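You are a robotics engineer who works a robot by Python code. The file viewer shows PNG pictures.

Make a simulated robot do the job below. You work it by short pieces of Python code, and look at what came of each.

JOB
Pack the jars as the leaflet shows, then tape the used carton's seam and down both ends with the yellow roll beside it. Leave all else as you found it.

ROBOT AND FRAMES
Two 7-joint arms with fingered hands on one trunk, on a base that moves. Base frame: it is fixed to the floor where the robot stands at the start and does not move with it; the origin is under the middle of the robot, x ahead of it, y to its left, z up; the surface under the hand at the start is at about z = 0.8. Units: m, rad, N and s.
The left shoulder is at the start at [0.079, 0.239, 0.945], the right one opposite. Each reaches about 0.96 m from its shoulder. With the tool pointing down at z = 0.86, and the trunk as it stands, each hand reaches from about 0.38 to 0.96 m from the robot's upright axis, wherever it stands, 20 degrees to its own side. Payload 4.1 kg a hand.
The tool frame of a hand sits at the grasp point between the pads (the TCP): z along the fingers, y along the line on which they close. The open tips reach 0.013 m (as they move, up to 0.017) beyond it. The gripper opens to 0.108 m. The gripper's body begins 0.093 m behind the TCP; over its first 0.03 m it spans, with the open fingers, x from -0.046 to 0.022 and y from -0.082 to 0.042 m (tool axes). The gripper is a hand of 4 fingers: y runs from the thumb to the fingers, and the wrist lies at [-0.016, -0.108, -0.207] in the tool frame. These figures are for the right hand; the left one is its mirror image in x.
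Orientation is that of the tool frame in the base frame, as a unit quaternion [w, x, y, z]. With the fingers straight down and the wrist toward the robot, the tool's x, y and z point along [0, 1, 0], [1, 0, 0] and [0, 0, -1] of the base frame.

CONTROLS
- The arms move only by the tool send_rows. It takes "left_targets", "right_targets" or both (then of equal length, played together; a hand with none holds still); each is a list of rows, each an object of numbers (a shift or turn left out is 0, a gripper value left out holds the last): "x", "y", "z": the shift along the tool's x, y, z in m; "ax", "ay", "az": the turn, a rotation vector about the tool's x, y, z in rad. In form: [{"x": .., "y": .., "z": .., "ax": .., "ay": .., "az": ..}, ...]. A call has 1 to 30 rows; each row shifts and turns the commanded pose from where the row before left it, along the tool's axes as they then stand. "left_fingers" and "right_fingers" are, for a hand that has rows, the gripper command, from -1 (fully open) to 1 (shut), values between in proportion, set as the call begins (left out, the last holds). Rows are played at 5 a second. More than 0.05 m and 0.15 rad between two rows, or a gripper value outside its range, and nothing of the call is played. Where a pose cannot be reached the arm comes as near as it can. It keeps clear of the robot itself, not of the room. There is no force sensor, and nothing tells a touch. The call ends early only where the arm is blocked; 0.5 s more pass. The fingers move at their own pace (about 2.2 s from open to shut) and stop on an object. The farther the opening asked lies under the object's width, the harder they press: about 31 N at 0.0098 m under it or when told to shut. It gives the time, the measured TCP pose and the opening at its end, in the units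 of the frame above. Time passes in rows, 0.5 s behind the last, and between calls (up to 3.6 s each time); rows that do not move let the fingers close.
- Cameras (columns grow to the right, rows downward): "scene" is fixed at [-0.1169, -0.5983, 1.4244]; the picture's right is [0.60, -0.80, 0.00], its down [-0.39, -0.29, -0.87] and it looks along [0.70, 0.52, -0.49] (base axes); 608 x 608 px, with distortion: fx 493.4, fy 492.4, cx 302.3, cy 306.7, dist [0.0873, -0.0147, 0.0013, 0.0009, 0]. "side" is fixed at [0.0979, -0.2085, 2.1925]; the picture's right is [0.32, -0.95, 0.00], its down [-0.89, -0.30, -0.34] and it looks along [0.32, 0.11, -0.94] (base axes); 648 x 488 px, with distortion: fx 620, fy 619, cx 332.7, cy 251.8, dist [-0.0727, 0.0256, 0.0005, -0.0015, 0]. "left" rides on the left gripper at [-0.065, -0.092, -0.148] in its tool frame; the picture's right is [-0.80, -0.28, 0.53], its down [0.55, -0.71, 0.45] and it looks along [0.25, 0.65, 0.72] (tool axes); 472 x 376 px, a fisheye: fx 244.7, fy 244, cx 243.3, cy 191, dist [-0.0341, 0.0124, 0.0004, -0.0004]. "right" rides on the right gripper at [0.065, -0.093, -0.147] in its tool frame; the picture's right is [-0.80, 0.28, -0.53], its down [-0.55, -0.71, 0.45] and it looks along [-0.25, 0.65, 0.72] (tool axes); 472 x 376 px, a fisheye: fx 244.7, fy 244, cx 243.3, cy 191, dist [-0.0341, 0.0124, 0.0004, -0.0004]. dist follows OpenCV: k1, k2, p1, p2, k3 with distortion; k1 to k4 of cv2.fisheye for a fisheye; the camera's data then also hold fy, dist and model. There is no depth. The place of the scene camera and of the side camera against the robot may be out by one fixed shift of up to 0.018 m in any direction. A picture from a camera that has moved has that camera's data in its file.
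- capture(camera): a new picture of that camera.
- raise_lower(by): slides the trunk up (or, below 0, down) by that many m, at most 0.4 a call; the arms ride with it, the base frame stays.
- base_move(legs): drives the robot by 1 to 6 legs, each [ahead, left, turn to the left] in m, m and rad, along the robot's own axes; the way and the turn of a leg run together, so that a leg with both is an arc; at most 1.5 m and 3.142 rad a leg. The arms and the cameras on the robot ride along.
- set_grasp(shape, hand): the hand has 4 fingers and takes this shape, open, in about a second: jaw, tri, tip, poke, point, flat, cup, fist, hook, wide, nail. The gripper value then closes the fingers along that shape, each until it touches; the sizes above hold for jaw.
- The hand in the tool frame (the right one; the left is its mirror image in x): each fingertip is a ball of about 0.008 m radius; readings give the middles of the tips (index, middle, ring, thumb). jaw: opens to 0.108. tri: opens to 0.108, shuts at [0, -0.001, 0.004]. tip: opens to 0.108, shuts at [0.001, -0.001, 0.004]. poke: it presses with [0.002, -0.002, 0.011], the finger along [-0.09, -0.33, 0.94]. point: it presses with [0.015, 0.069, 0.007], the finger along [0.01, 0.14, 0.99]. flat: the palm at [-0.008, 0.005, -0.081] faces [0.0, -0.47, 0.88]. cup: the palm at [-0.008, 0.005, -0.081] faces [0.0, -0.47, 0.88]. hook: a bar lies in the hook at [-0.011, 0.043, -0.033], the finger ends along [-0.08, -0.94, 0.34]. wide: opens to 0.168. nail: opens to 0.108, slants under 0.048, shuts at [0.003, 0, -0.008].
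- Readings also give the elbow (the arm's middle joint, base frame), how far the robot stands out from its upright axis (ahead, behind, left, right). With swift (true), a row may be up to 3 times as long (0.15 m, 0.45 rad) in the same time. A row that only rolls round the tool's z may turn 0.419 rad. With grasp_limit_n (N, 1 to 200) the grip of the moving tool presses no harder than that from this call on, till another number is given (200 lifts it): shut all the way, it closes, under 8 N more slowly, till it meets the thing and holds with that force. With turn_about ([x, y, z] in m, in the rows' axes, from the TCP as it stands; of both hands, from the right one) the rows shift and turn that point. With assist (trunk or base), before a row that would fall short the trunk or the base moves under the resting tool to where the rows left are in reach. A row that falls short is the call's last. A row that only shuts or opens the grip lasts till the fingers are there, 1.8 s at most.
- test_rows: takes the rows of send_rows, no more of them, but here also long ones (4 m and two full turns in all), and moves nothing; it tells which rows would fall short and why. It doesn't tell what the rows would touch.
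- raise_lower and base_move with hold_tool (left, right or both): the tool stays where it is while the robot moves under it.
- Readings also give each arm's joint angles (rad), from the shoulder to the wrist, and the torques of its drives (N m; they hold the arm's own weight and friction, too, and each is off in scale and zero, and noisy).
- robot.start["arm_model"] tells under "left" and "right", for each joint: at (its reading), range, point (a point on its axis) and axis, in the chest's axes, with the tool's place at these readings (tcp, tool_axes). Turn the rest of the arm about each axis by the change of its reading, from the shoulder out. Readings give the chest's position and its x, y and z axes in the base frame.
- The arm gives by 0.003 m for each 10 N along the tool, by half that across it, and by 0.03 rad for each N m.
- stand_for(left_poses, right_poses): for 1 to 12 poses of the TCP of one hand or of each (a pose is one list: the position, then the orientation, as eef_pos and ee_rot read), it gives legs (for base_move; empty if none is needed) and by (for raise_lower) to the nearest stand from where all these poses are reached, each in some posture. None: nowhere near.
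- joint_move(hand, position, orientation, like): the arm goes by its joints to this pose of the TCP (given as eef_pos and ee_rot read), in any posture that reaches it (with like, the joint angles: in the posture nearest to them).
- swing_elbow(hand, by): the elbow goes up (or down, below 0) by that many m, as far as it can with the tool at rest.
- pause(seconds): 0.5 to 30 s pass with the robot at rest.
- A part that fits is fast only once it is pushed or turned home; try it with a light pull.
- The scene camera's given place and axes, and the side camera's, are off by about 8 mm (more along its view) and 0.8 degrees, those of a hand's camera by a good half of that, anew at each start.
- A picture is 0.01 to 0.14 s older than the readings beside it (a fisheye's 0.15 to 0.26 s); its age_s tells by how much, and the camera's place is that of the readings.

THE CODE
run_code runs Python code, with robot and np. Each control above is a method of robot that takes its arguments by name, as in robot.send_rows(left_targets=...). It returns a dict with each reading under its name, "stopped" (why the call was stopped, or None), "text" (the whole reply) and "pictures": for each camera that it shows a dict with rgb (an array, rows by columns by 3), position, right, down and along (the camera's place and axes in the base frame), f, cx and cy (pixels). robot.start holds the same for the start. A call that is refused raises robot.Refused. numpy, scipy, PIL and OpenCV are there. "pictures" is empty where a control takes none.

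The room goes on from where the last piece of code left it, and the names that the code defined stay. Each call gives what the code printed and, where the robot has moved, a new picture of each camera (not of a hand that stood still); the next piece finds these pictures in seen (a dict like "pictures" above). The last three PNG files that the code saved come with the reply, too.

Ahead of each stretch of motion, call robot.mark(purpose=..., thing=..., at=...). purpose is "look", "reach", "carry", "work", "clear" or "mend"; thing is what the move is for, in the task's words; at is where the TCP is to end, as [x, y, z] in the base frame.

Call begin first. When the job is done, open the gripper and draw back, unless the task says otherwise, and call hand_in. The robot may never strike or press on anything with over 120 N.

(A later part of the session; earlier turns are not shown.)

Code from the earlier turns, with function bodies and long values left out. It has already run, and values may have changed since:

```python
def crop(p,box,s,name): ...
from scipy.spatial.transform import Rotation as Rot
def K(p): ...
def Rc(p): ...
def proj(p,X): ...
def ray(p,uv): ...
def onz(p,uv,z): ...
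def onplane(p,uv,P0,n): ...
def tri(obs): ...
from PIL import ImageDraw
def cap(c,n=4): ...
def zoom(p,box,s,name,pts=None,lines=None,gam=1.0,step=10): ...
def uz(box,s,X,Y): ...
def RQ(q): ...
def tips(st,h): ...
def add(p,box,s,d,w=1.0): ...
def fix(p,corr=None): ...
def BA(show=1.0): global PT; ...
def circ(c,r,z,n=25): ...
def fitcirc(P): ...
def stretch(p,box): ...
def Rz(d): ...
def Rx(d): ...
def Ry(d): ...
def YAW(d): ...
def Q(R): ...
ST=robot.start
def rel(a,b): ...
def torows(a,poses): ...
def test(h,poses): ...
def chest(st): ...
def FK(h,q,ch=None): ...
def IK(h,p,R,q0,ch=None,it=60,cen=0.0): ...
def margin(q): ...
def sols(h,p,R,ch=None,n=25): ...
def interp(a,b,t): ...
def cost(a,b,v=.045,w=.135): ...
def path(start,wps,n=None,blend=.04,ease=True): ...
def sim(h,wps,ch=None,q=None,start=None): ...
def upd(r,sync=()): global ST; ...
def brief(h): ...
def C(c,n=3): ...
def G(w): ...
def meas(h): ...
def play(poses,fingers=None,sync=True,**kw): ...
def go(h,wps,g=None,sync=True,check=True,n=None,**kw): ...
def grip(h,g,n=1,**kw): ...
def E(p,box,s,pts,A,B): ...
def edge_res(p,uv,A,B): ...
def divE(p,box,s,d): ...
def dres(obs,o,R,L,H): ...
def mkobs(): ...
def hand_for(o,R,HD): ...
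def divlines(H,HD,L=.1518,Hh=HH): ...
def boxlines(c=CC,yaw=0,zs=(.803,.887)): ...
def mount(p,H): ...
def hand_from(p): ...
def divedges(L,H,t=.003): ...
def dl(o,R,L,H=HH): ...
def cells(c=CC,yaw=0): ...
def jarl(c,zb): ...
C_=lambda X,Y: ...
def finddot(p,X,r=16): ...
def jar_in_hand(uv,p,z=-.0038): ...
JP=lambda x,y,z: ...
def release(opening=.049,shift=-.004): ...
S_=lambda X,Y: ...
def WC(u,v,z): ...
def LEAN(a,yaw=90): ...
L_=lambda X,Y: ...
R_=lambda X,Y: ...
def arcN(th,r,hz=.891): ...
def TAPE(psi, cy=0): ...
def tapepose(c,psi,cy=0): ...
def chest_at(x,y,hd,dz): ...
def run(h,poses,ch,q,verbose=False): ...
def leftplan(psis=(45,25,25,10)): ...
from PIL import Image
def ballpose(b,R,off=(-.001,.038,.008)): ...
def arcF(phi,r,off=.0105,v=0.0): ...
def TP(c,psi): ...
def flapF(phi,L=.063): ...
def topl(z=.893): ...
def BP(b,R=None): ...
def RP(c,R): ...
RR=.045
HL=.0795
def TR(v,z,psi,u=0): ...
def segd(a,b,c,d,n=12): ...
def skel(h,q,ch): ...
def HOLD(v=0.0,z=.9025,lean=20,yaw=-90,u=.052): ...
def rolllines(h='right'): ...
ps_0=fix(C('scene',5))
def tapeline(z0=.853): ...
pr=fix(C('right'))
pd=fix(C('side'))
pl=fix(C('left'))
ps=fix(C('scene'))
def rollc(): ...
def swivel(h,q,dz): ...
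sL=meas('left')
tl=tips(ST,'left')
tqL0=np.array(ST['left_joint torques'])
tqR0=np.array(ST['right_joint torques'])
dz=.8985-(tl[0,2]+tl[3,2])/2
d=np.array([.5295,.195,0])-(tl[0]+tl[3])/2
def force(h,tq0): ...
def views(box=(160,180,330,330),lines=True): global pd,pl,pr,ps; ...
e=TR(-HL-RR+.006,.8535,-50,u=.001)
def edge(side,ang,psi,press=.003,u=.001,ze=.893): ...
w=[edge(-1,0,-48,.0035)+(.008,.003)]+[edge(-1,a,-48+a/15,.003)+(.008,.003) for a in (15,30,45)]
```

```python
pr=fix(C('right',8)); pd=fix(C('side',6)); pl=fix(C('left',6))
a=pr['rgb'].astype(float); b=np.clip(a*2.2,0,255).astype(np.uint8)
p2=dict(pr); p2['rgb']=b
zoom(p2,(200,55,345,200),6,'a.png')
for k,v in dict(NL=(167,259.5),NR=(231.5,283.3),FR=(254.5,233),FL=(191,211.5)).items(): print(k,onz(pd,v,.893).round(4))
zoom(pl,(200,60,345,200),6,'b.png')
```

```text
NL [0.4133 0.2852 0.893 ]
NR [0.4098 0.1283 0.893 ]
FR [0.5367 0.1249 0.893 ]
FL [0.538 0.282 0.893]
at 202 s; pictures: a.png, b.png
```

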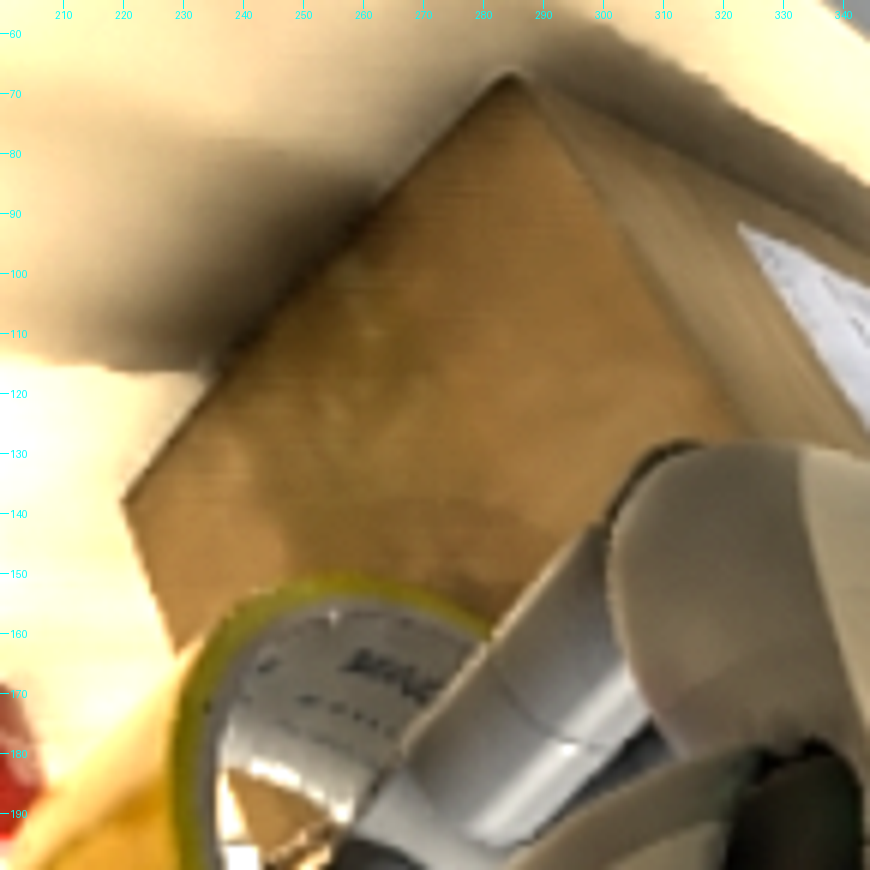

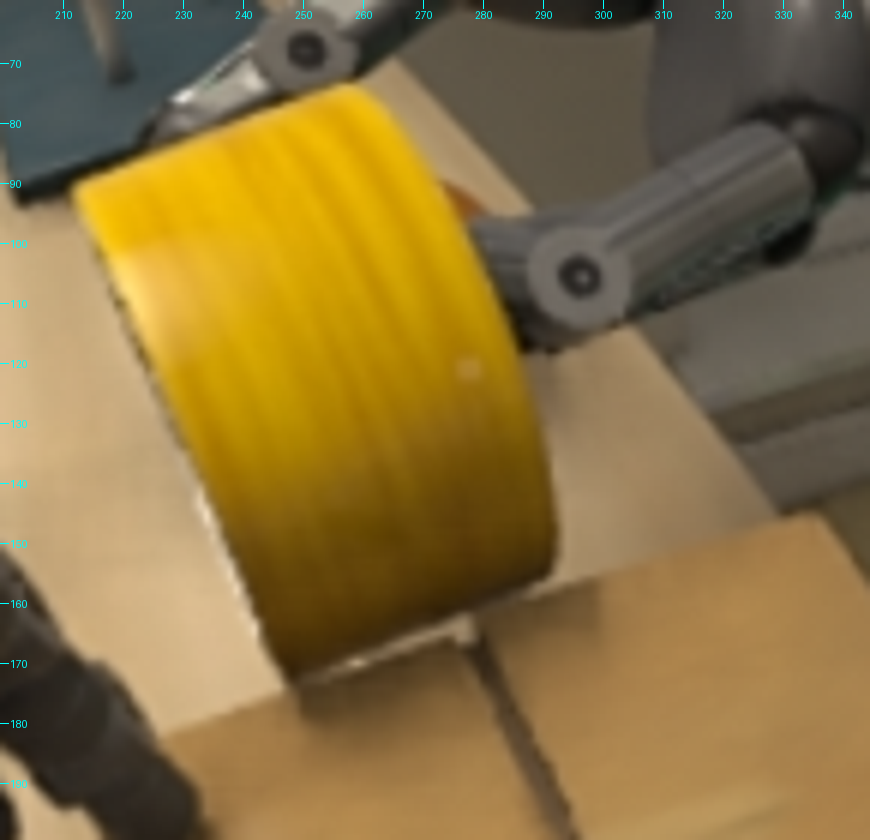

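```python
CC=[.4745,.2051,0]; CY=-1.2
def endrect(side,z0=.851,w=.024,u0=.005): return [WC(u0-w,side*HL,z0),WC(u0-w,side*HL,.893),WC(u0+w,side*HL,.893),WC(u0+w,side*HL,z0),WC(u0-w,side*HL,z0)]
wall=[WC(-.0645,-HL,.801),WC(-.0645,-HL,.893),WC(.0645,-HL,.893),WC(.0645,-HL,.801),WC(-.0645,-HL,.801)]
zoom(p2,(200,55,345,200),6,'a.png',lines=[endrect(-1),wall])
# rectified view of the wall
import cv2
def rect(p,o,a,b,n=(520,372)):
    U,V=np.meshgrid(np.linspace(0,1,n[0]),np.linspace(0,1,n[1])); P=o+U.reshape(-1,1)*a+V.reshape(-1,1)*b
    uv=np.array(proj(p,P),np.float32).reshape(n[1],n[0],2); return cv2.remap(p['rgb'],uv[...,0],uv[...,1],cv2.INTER_CUBIC)
o=WC(-.0645,-HL,.893); A=WC(.0645,-HL,.893)-o; B=np.array([0,0,-.092])
CC0=[.4774,.1948,0]; o0=np.array(CC0)+Rz(1.8)@np.array([-.0645,-HL,.893]); A0=Rz(1.8)@np.array([.129,0,0])
im=np.vstack([rect(p2,o,A,B),np.clip(rect(ps_0,o0,A0,B)*2.,0,255).astype(np.uint8)]); Image.fromarray(im).save('b.png')
ps=fix(C('scene',4)); zoom(ps_0,(115,270,245,380),7,'c.png')
```

```text
at 202 s; pictures: a.png, b.png, c.png
```

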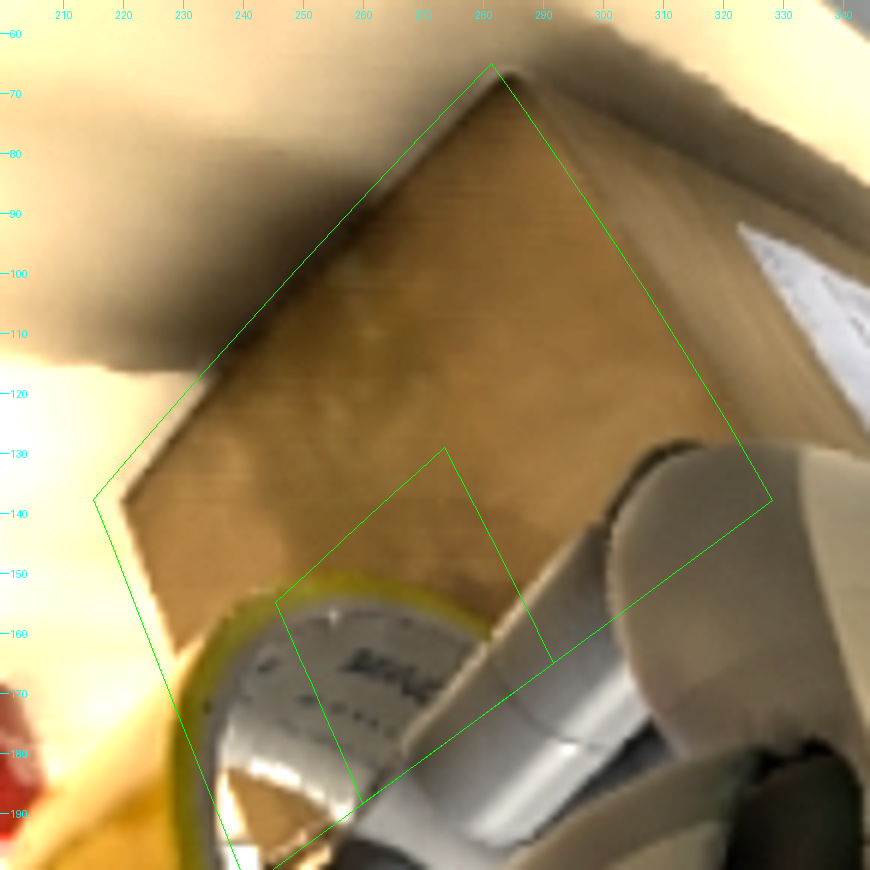

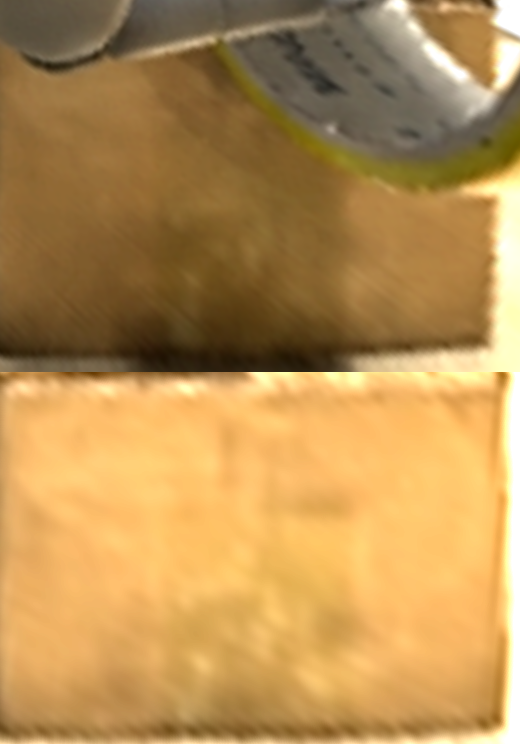

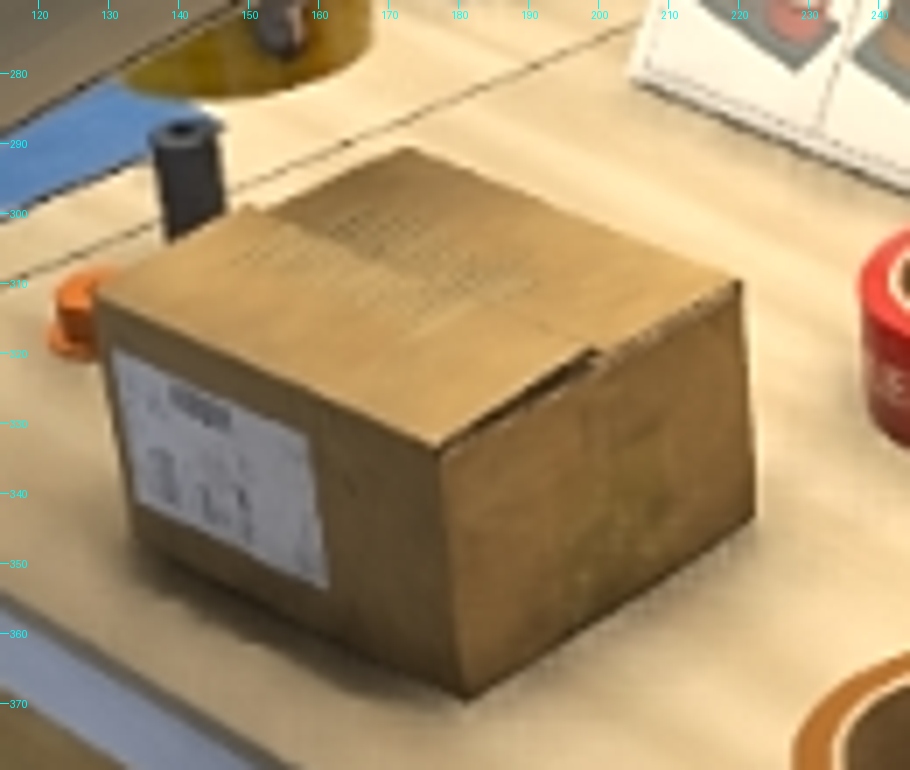

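```python
w=[TR(-.104,.938,-40)+(.012,.01),TR(-.072,.950,-28)+(.012,.008),TR(-.068,.9365,-25)+(.004,)]
robot.mark(purpose='work',thing='tape on the seam',at=w[-1][0].tolist())
go('right',w,sync=False)
print(rollc(),ST['right_fingertips'],'F right',force('right',tqR0).round(1),'F left',force('left',tqL0).round(1),ST['right_joint torques'])
views()
```

```text
right t 204.1 pos [0.469, 0.1162, 0.9684] err mm [-2.2  1.3  2. ] rot err deg [ 0.5 -0.4  0. ] w 0.0038 q [1.653, 0.478, -2.039, 2.159, 0.22, -1.374, -0.34] elbow [0.3417, -0.1887, 1.2522] stopped None
[-0.002  -0.0665  0.9387] [[0.0083, 0.0038, 0.002], [-0.0107, 0.0033, 0.0038], [-0.0267, 0.0098, -0.0023], [0.0001, -0.0161, 0.0034]] F right [-7.5 -4.9 11.1] F left [-0.3  5.1 10.5] [14.7, 2.53, 5.68, 2.32, 0.06, 1.41, 0.15]
at 204 s; pictures: scene, right, side, a.png, b.png, c.png
```

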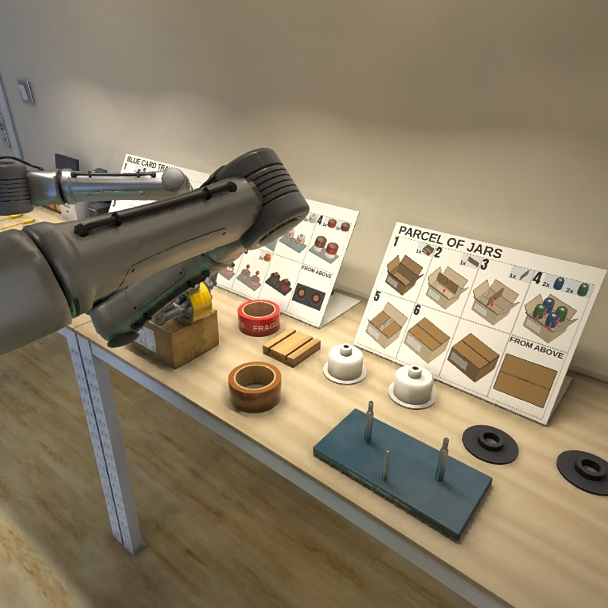

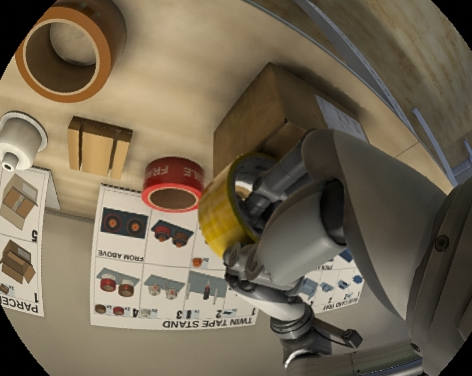

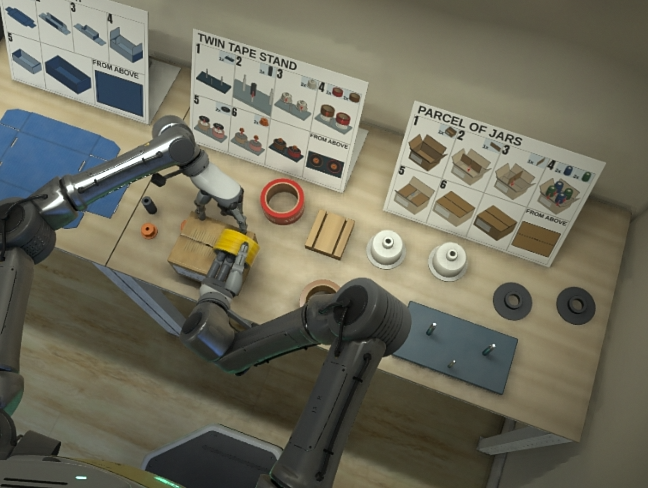

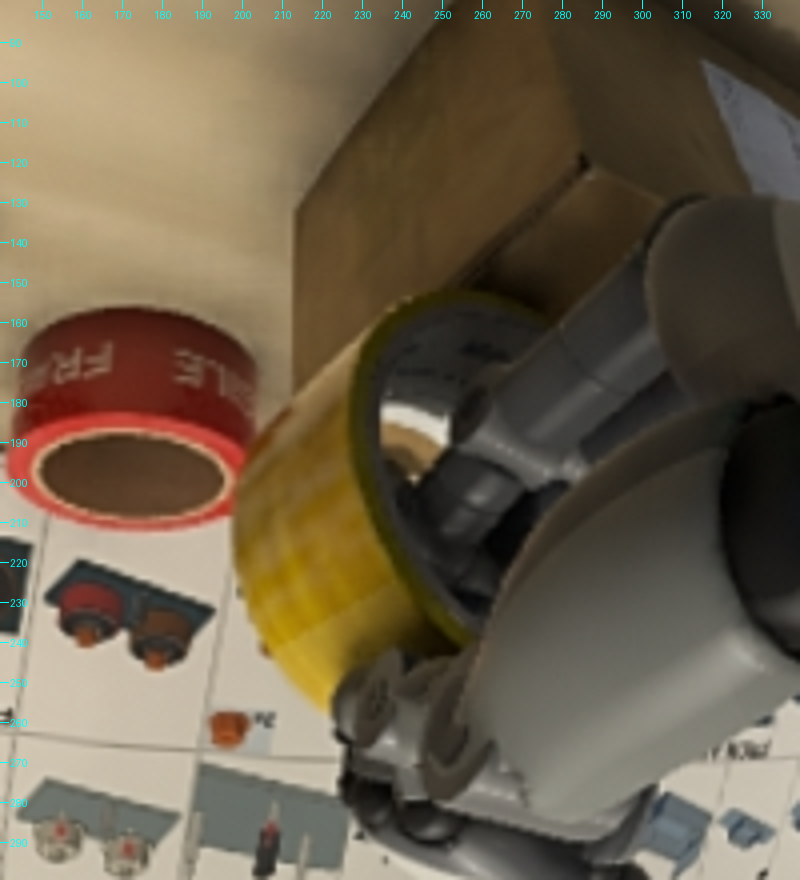

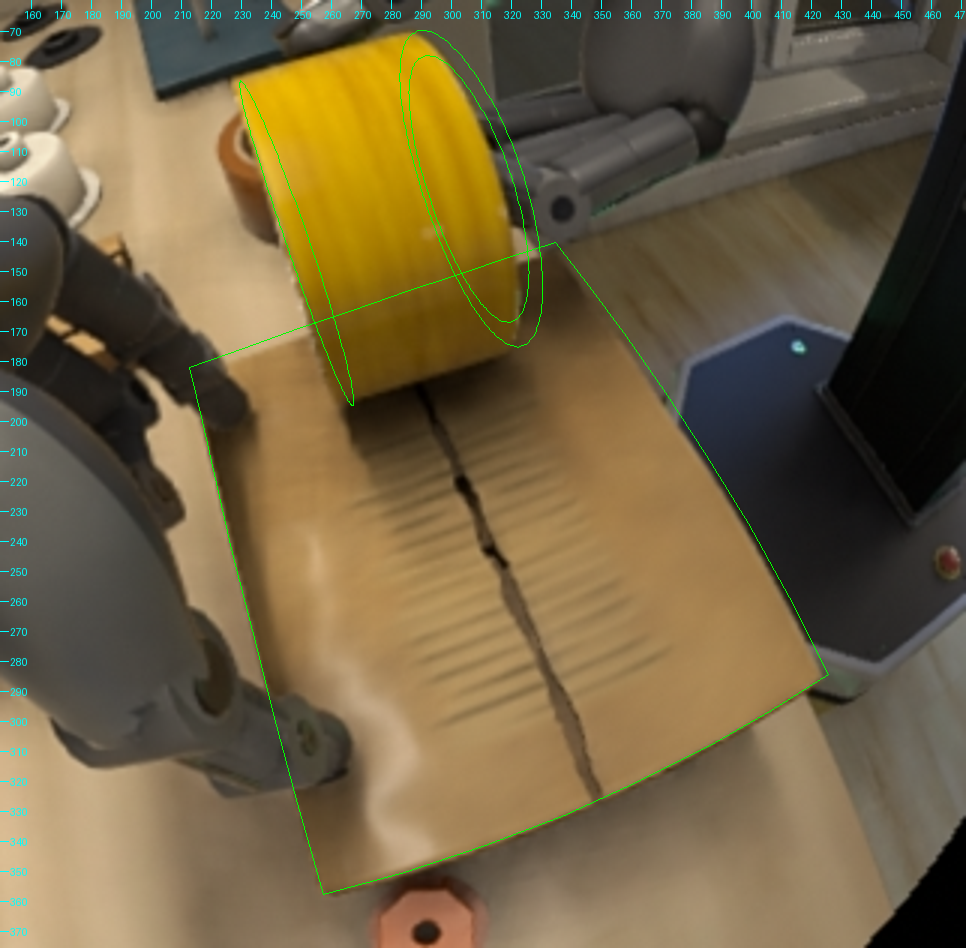

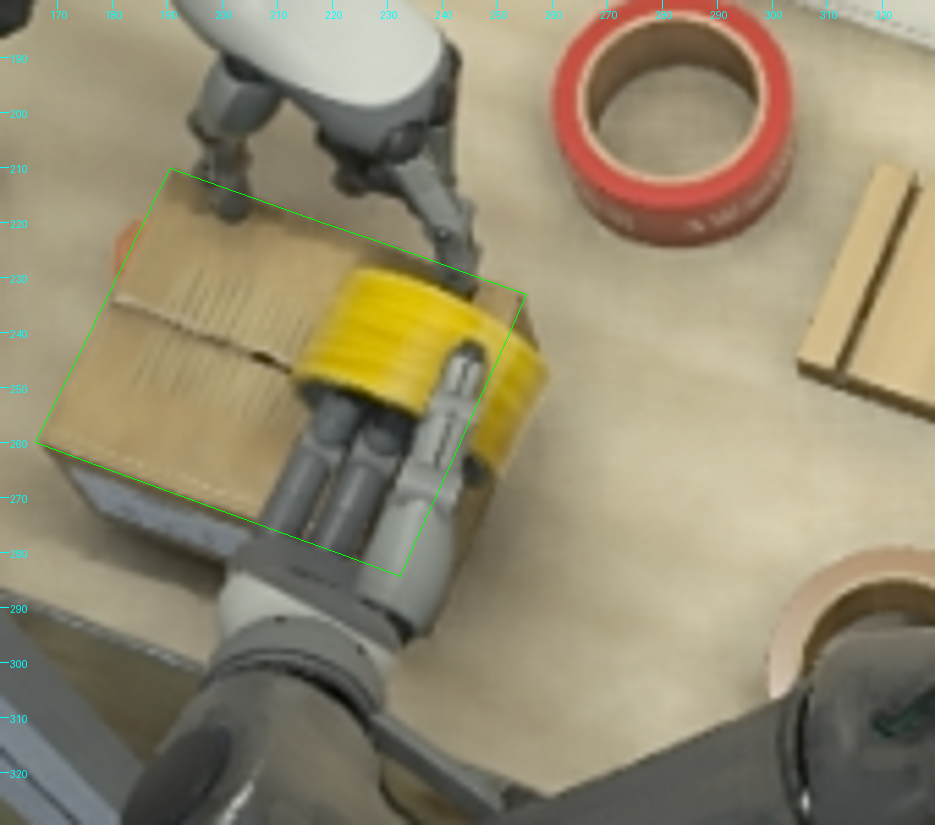

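```python
ps=fix(C('scene',6)); zoom(ps,(125,265,245,380),7.5,'a.png')
def gcols(h,q):
    P,R,pts,axs=FK(h,q); s=1 if h=='right' else -1
    wr=P+R@[-.016*s,-.108,-.207]
    ms=[((pts[1]+pts[3])/2,3),(pts[3],4),((pts[3]+pts[5])/2,5),(pts[5],6),(wr,7),(P+R@[-.01*s,-.03,-.1],7)]
    return np.array([[ (np.cross(axs[j],c-pts[j])[2]*9.81 if j<n else 0) for c,n in ms] for j in range(7)])
D=[([1.677,0.478,-1.48,2.009,1.384,-0.717,0.4],[18.17,4.87,11.67,-0.91,-0.97,1.04,0.11]),
([1.569,0.182,-1.424,1.201,1.66,-0.77,-0.113],[22.0,4.66,10.97,-0.61,-0.73,1.12,0.1]),
([1.257,0.771,-2.054,1.998,-0.532,-1.033,0.016],[17.66,3.72,9.27,3.73,-0.81,-0.68,-0.04]),
(robot.start['right_joint angles'],robot.start['right_joint torques'])]
from scipy.optimize import nnls
A=np.vstack([gcols('right',np.array(q)) for q,t in D]); b=np.concatenate([t for q,t in D])
mm,res=nnls(A,b); print(mm.round(2),res); print((b-A@mm).reshape(-1,7).round(2))
def Fext(h):
    q=np.array(ST[h+'_joint angles']); P,R,pts,axs=FK(h,q); J=np.cross(axs,P-pts)
    d=np.array(ST[h+'_joint torques'])-gcols(h,q)@mm; w=np.array([.6,1,1,1,2,2,2])
    return -np.linalg.lstsq(J*w[:,None],d*w,rcond=None)[0].round(1)
print(Fext('right'),Fext('left'))
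```

```text
[1.92 0.   1.88 0.   0.   1.81] 3.639552507918263
[[ 0.52 -1.22 -0.04  0.37  0.66 -0.28  0.04]
 [-0.24 -1.84  0.92 -0.03  0.5  -0.26  0.03]
 [ 0.79 -0.75  0.32  0.47  0.65  0.57  0.04]
 [ 0.38 -1.79  0.23  0.19 -0.59  0.4   0.02]]
[ 1.  -2.7 11.7] [1.4 0.4 8.3]
at 204 s; pictures: a.png
```

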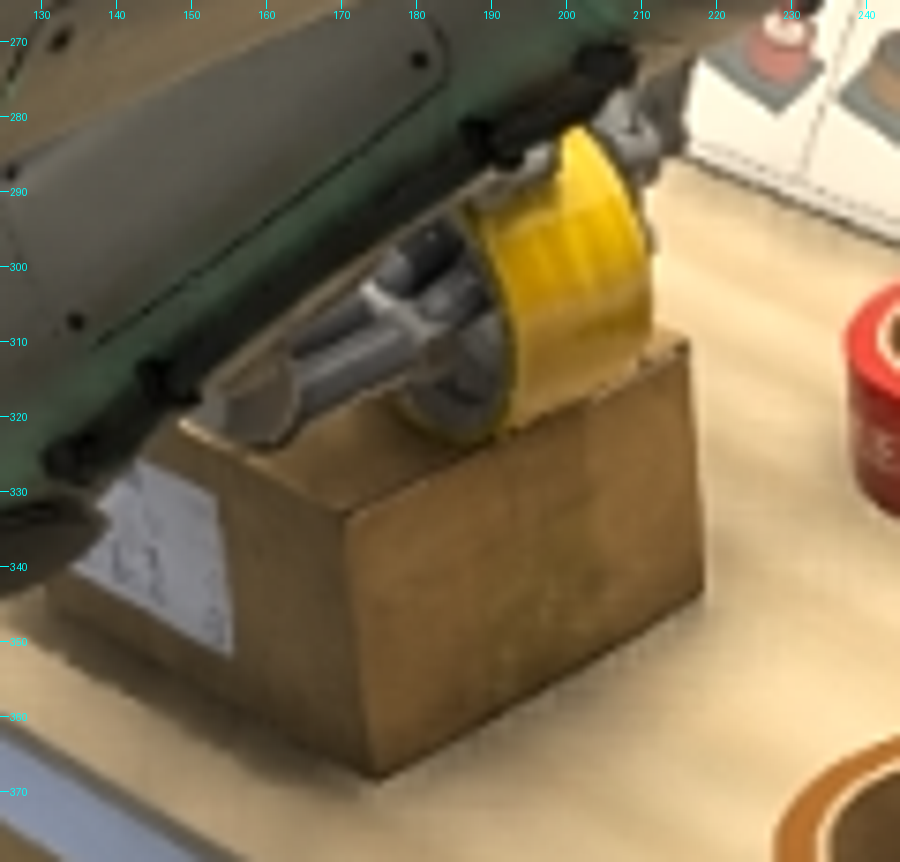

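```python
e=TR(-.018,.9365,-20)
go('right',[e+(.008,)],sync=False)
print(rollc(),ST['right_fingertips'],Fext('right'),Fext('left'),ST['right_joint torques'])
views()
ps=fix(C('scene',4)); zoom(ps,(125,265,245,380),7.5,'a.png')
```

```text
right t 206.2 pos [0.4728, 0.167, 0.9714] err mm [ 0.5 -0.6  3.2] rot err deg [ 0.1 -0.4 -0.3] w 0.0038 q [1.703, 0.332, -1.984, 2.047, 0.4, -1.396, -0.424] elbow [0.3415, -0.1278, 1.2569] stopped None
[ 0.0008 -0.0185  0.9397] [[0.0065, 0.002, 0.0018], [-0.0107, 0.0033, 0.0038], [-0.0268, 0.0119, -0.0007], [0.0001, -0.0161, 0.0034]] [-0.2 -6.9 14.9] [1.4 0.2 7.4] [14.17, 0.94, 6.69, 1.8, -0.01, 2.53, 0.28]
at 206 s; pictures: scene, right, side, b.png, c.png, a.png
```

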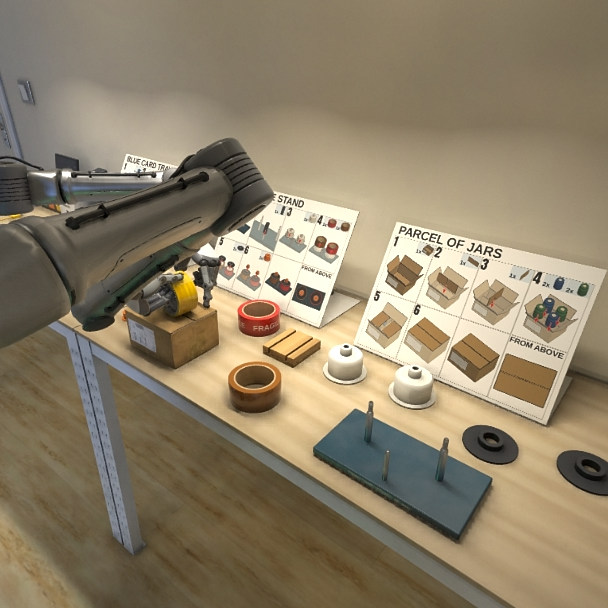

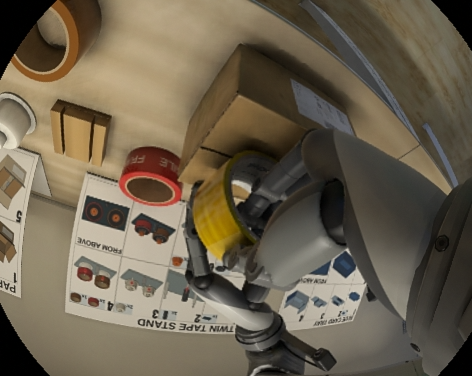

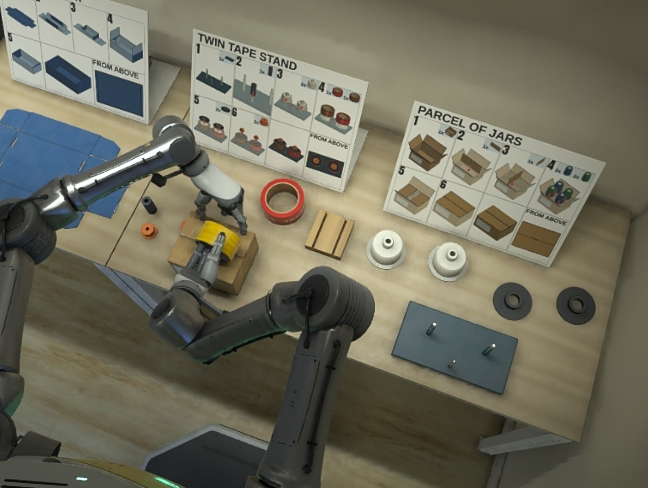

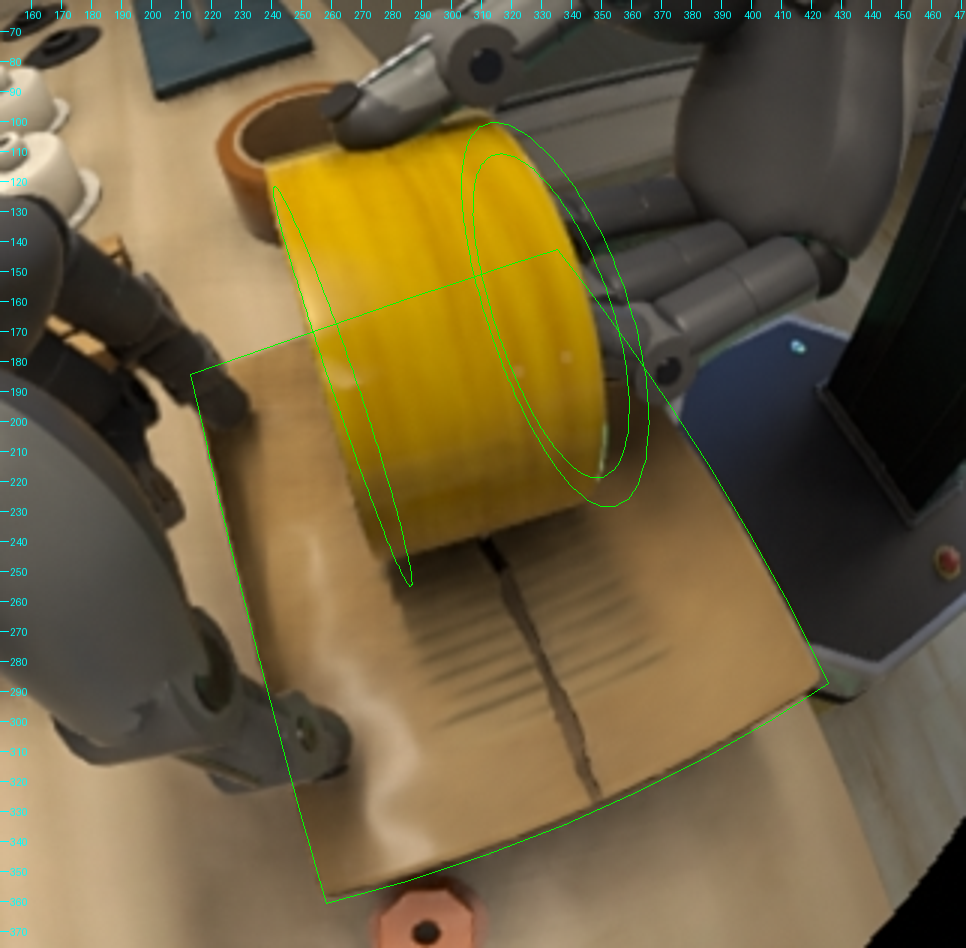

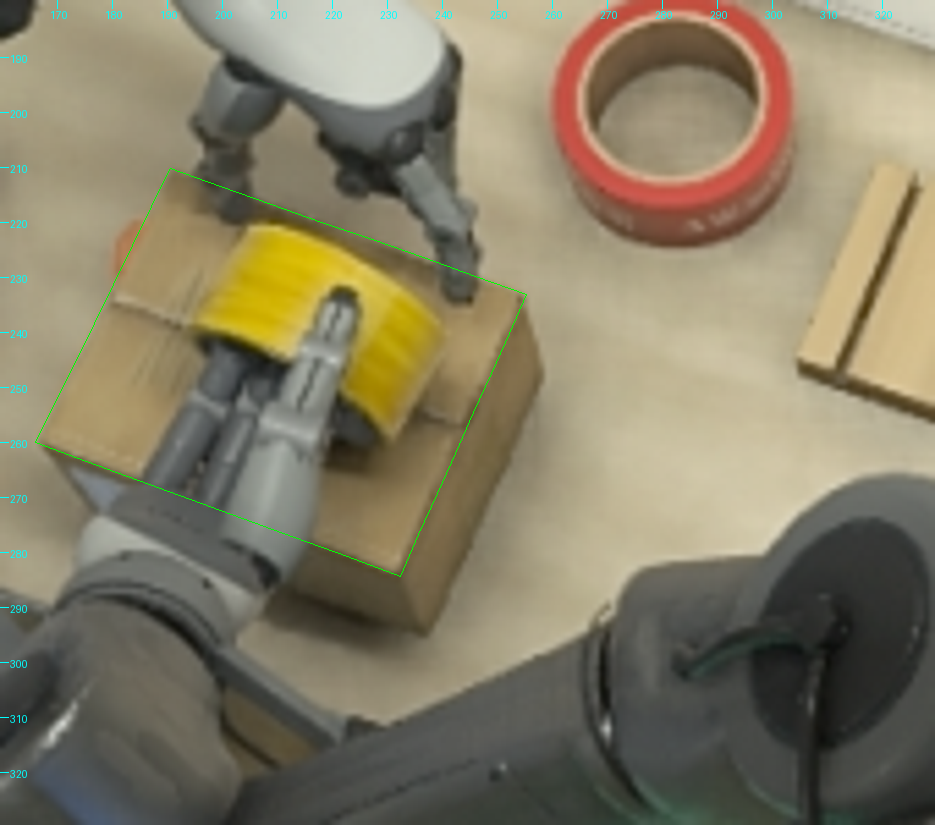

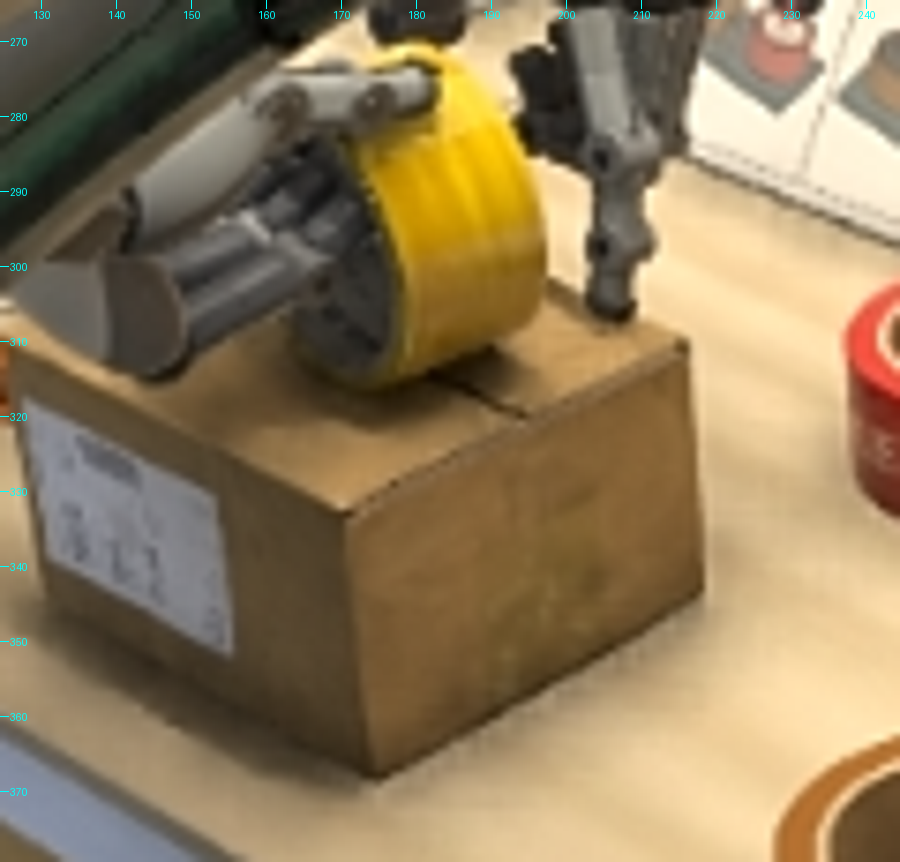

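```python
ps=fix(C('scene',10)); pd=fix(C('side',10)); pr=fix(C('right',10)); pl=fix(C('left',10))
o=WC(.075,-.09,.894); A=WC(-.075,-.09,.894)-o; B=WC(.075,0.0,.894)-o
ims=[]
for p in (ps,pd,pr):
    im=rect(p,o,A,B,(600,360)).astype(float); ims.append(np.clip((im-im.mean())*2+128,0,255).astype(np.uint8))
Image.fromarray(np.vstack(ims)).save('a.png')
zoom(pr,(160,110,290,280),6,'b.png',gam=.75)
zoom(pl,(225,80,375,260),6,'c.png')
```

```text
at 206 s; pictures: a.png, b.png, c.png
```

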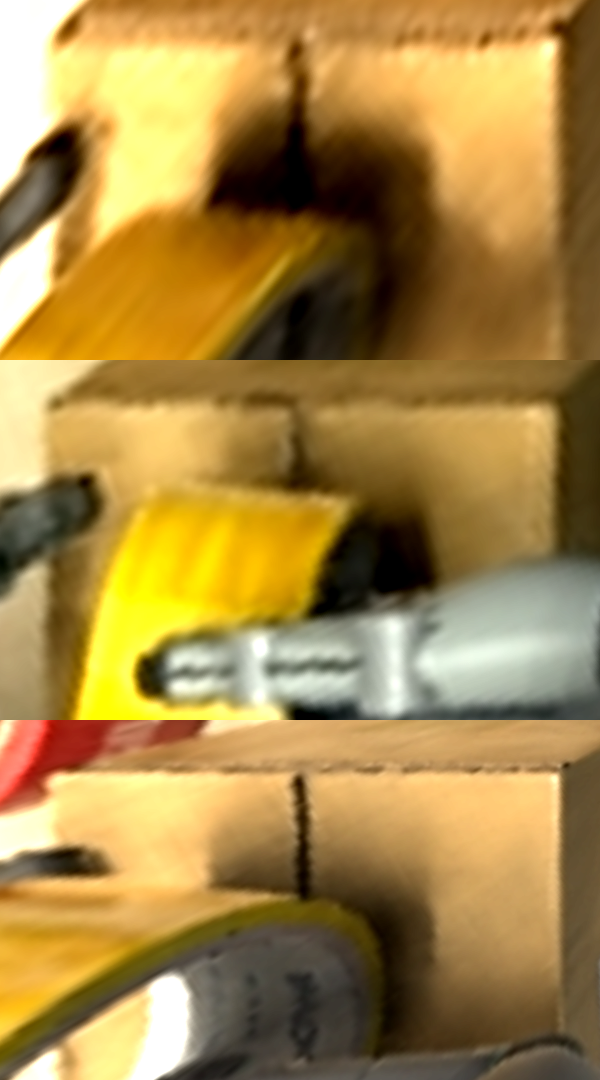

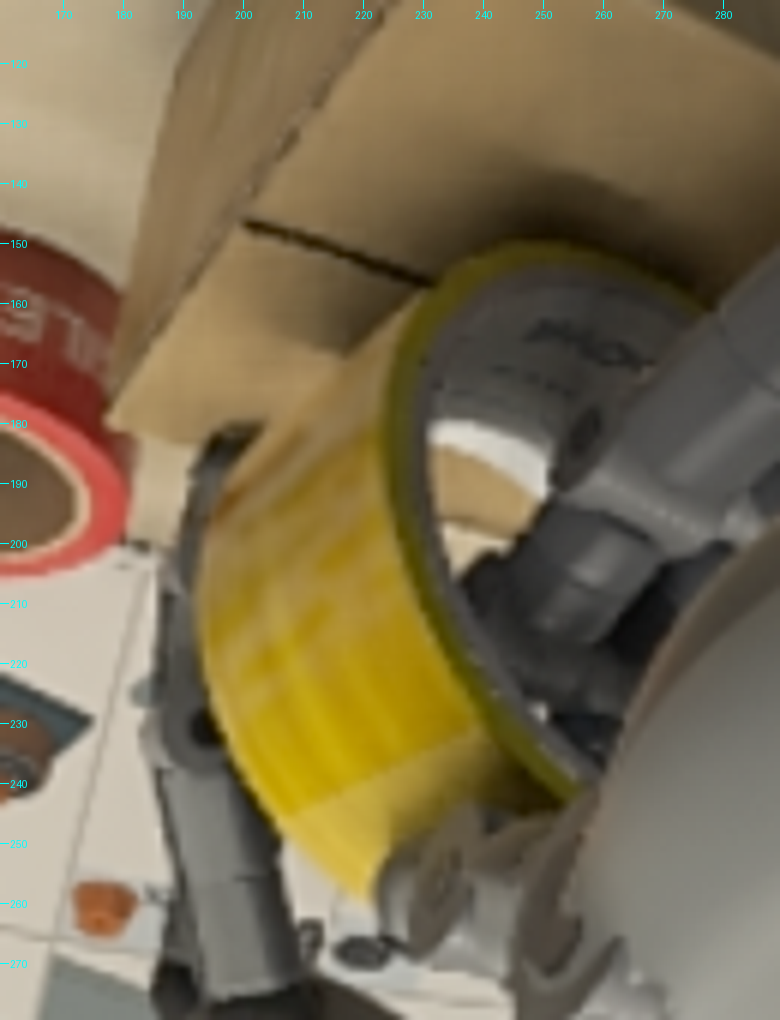

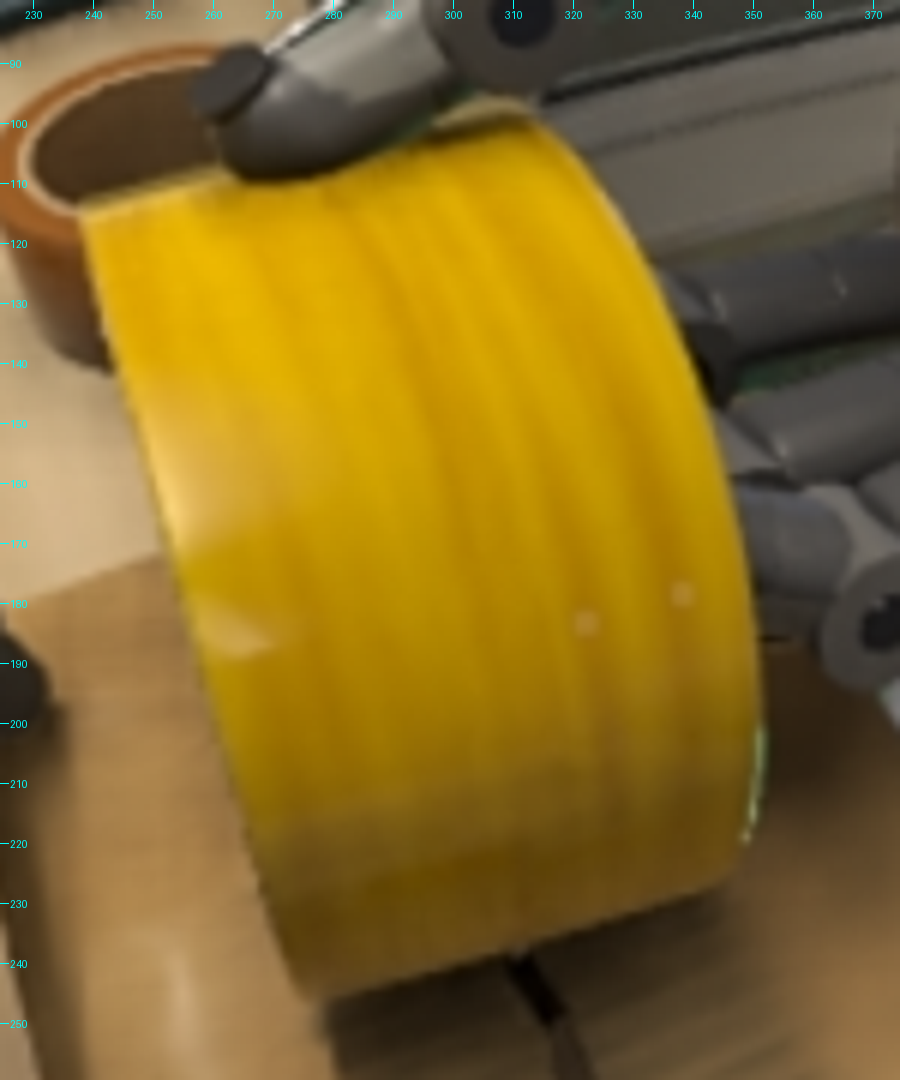

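```python
zoom(pd,(188,212,248,272),15,'a.png',step=5)
zoom(ps,(155,260,205,320),15,'b.png',step=5)
zoom(pl,(228,80,328,135),10,'c.png',step=5)
```

```text
at 206 s; pictures: a.png, b.png, c.png
```

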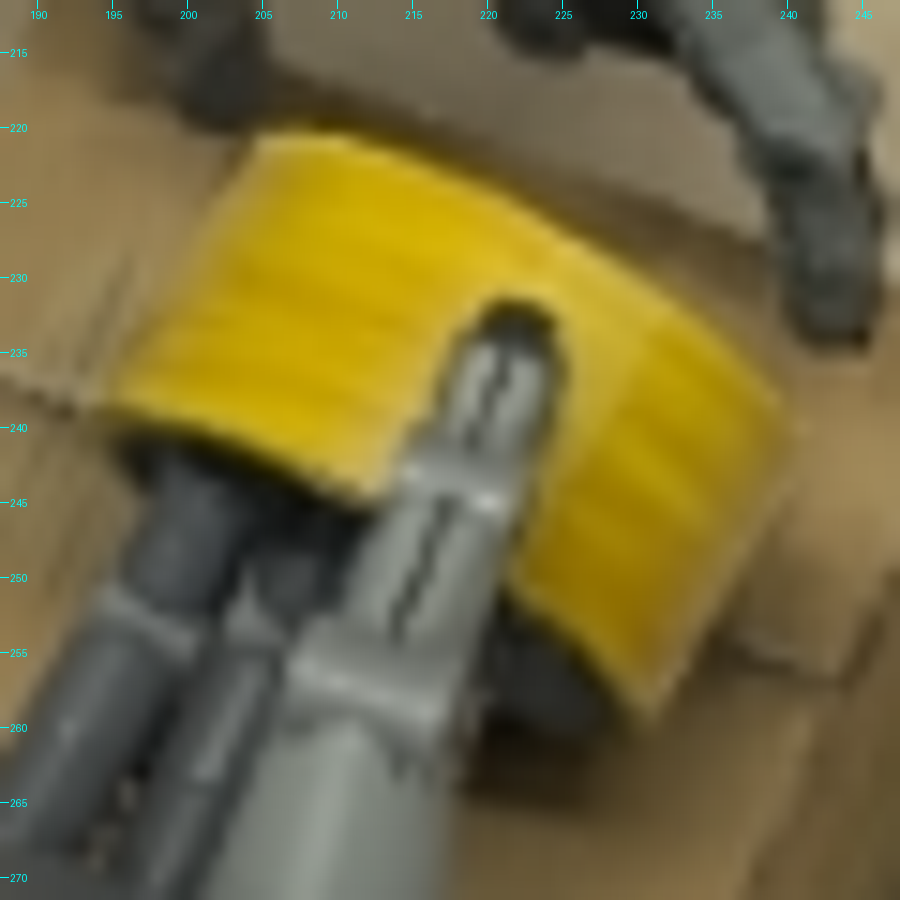

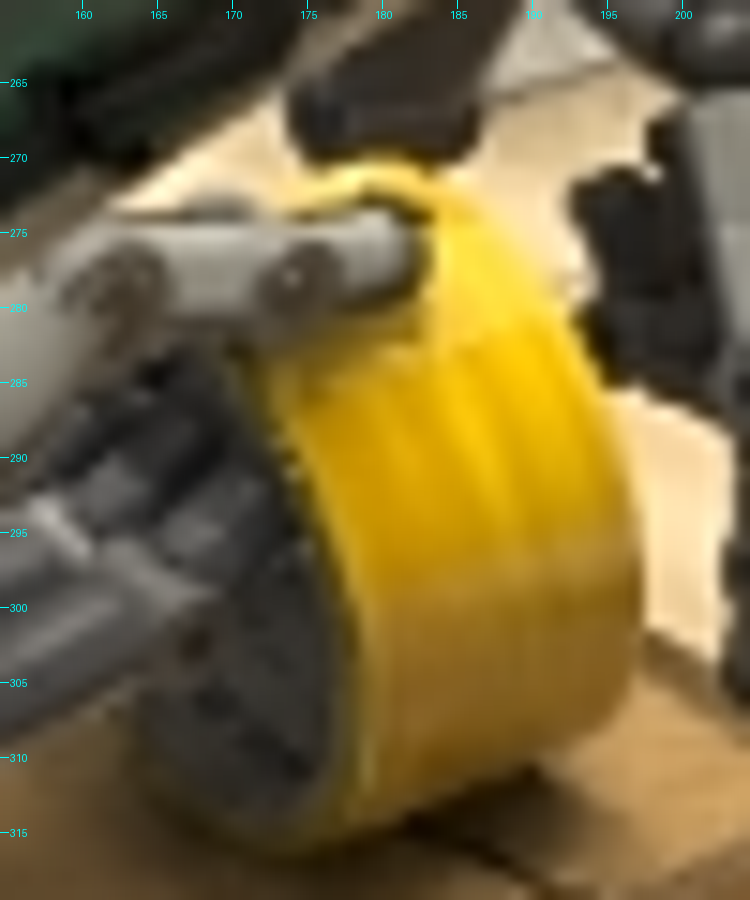

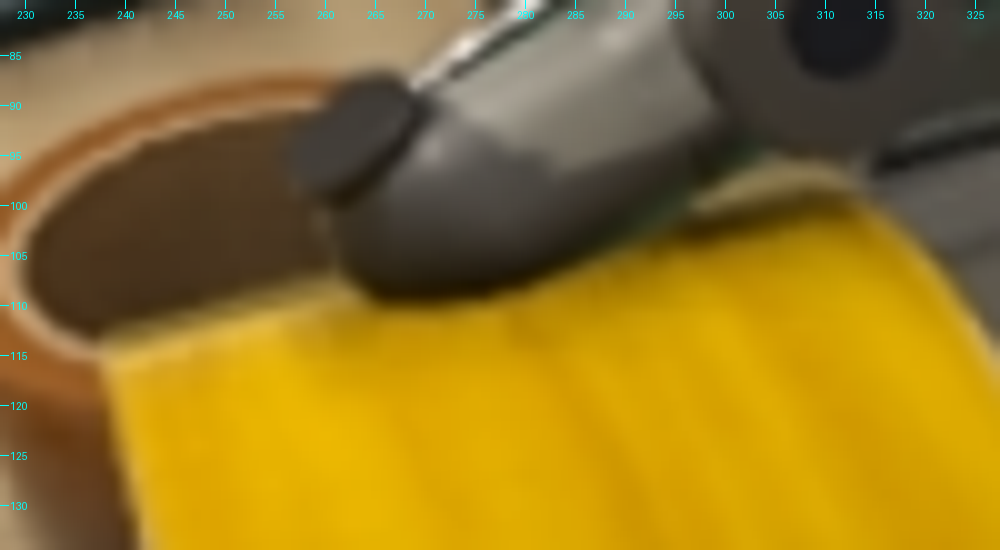

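```python
from scipy.optimize import least_squares
# fit the roll's pose from rim points in the right and left cameras
rimR=[(251,149.5),(238,152),(228,161),(223,175),(223,192),(227,207),(234,222),(243,235),(253,243),(265,153),(277,161)]  # near rim, outer edge
rimR2=[(193,205),(194,220),(200,234),(210,249),(218,258)]  # far rim
rimL=[(315,101),(326,118),(337,138),(346,162),(351,190),(351,210)]  # near rim seen from left cam
rimL2=[(238,115),(243,140),(252,170),(262,205),(273,240)]
def rollpose(x):
    R=Rot.from_rotvec([0,x[3],x[4]]).as_matrix(); return np.array(x[:3]),R
def ringpts(x,s,r=RR,n=360):
    c,R=rollpose(x); a=np.linspace(0,2*np.pi,n); return c+(R@np.stack([np.full(n,s),r*np.sin(a),r*np.cos(a)])).T
def res(x):
    out=[]
    for p,pts,s in [(pr,rimR,-.024),(pr,rimR2,.024),(pl,rimL,-.024),(pl,rimL2,.024)]:
        uv=np.array(proj(p,ringpts(x,s,n=1440)))
        out+= [np.linalg.norm(uv-q,axis=1).min() for q in pts]
    out.append((x[2]-.9395)*1000)
    return out
f=least_squares(res,[.477,.182,.9395,0,0],diff_step=None,x_scale=[.001,.001,.001,.01,.01],jac='3-point'); xr=f.x; print(xr.round(4),np.round(f.fun,1))
def hit(p,uv,x):
    c,R=rollpose(x); o=R.T@(p['position']-c); d=R.T@ray(p,uv)
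    A=d[1]**2+d[2]**2;B=2*(o[1]*d[1]+o[2]*d[2]);Cc=o[1]**2+o[2]**2-RR**2; D=B*B-4*A*Cc
    t=(-B-np.sqrt(max(D,0)))/2/A; q=o+t*d; return round(q[0],4),round(np.degrees(np.arctan2(q[1],q[2])),1),D>0
for n_,p,pts in [('side',pd,[(230.5,232.5),(222.5,249)]),('scene',ps,[(175,285.7),(189,281)]),('right',pr,[(209,245.5),(238,232.5)]),('left',pl,[(245,114),(305,101)])]:
    print(n_,[hit(p,q,xr) for q in pts])
c,R=rollpose(xr); th=R.T@(tips(ST,'right')-c).T; print('tips angle',np.degrees(np.arctan2(th[1],th[2])).round(1),np.hypot(th[1],th[2]).round(4),th[0].round(4))
def unwrap(p,x,a0=-120,a1=120):
    c,R=rollpose(x); A,S=np.meshgrid(np.radians(np.linspace(a0,a1,960)),np.linspace(.028,-.028,224))
    N=(R@np.stack([0*A.ravel(),np.sin(A.ravel()),np.cos(A.ravel())])).T; P=c+RR*N+S.reshape(-1,1)*R[:,0]
    uv=np.array(proj(p,P),np.float32).reshape(224,960,2); im=cv2.remap(p['rgb'],uv[...,0],uv[...,1],cv2.INTER_CUBIC)
    im[(((p['position']-P)*N).sum(1)<0).reshape(224,960)]=0; return im
im=Image.fromarray(np.vstack([unwrap(p,xr) for p in (pd,ps,pr,pl)])); d=ImageDraw.Draw(im)
for a in range(-120,121,20): d.text(((a+120)*4,0),str(a),fill=(0,255,255))
im.save('a.png')
```

```text
[ 0.4781  0.1826  0.9385  0.0036 -0.1233] [ 0.5  0.1  0.2  0.2  0.2  0.2  0.5  1.1  0.2  1.1  0.9  1.7  1.7  2.7  2.1  0.2  1.2  2.2  1.3  0.3  0.4  1.1  3.9  1.3  2.2  1.5  1.4 -1. ]
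side [(np.float64(0.0192), np.float64(-38.7), np.True_), (np.float64(-0.0202), np.float64(-43.3), np.True_)]
scene [(np.float64(-0.0175), np.float64(-39.1), np.True_), (np.float64(0.0166), np.float64(-39.5), np.True_)]
right [(np.float64(0.0181), np.float64(-39.2), np.True_), (np.float64(-0.0206), np.float64(-38.8), np.True_)]
left [(np.float64(0.0187), np.float64(-33.7), np.False_), (np.float64(-0.0208), np.float64(-34.0), np.False_)]
tips angle [-36.5  -7.9  22.7 -24. ] [0.0359 0.0339 0.0335 0.0526] [-0.0011 -0.0008 -0.007   0.0003]
at 206 s; pictures: a.png
```

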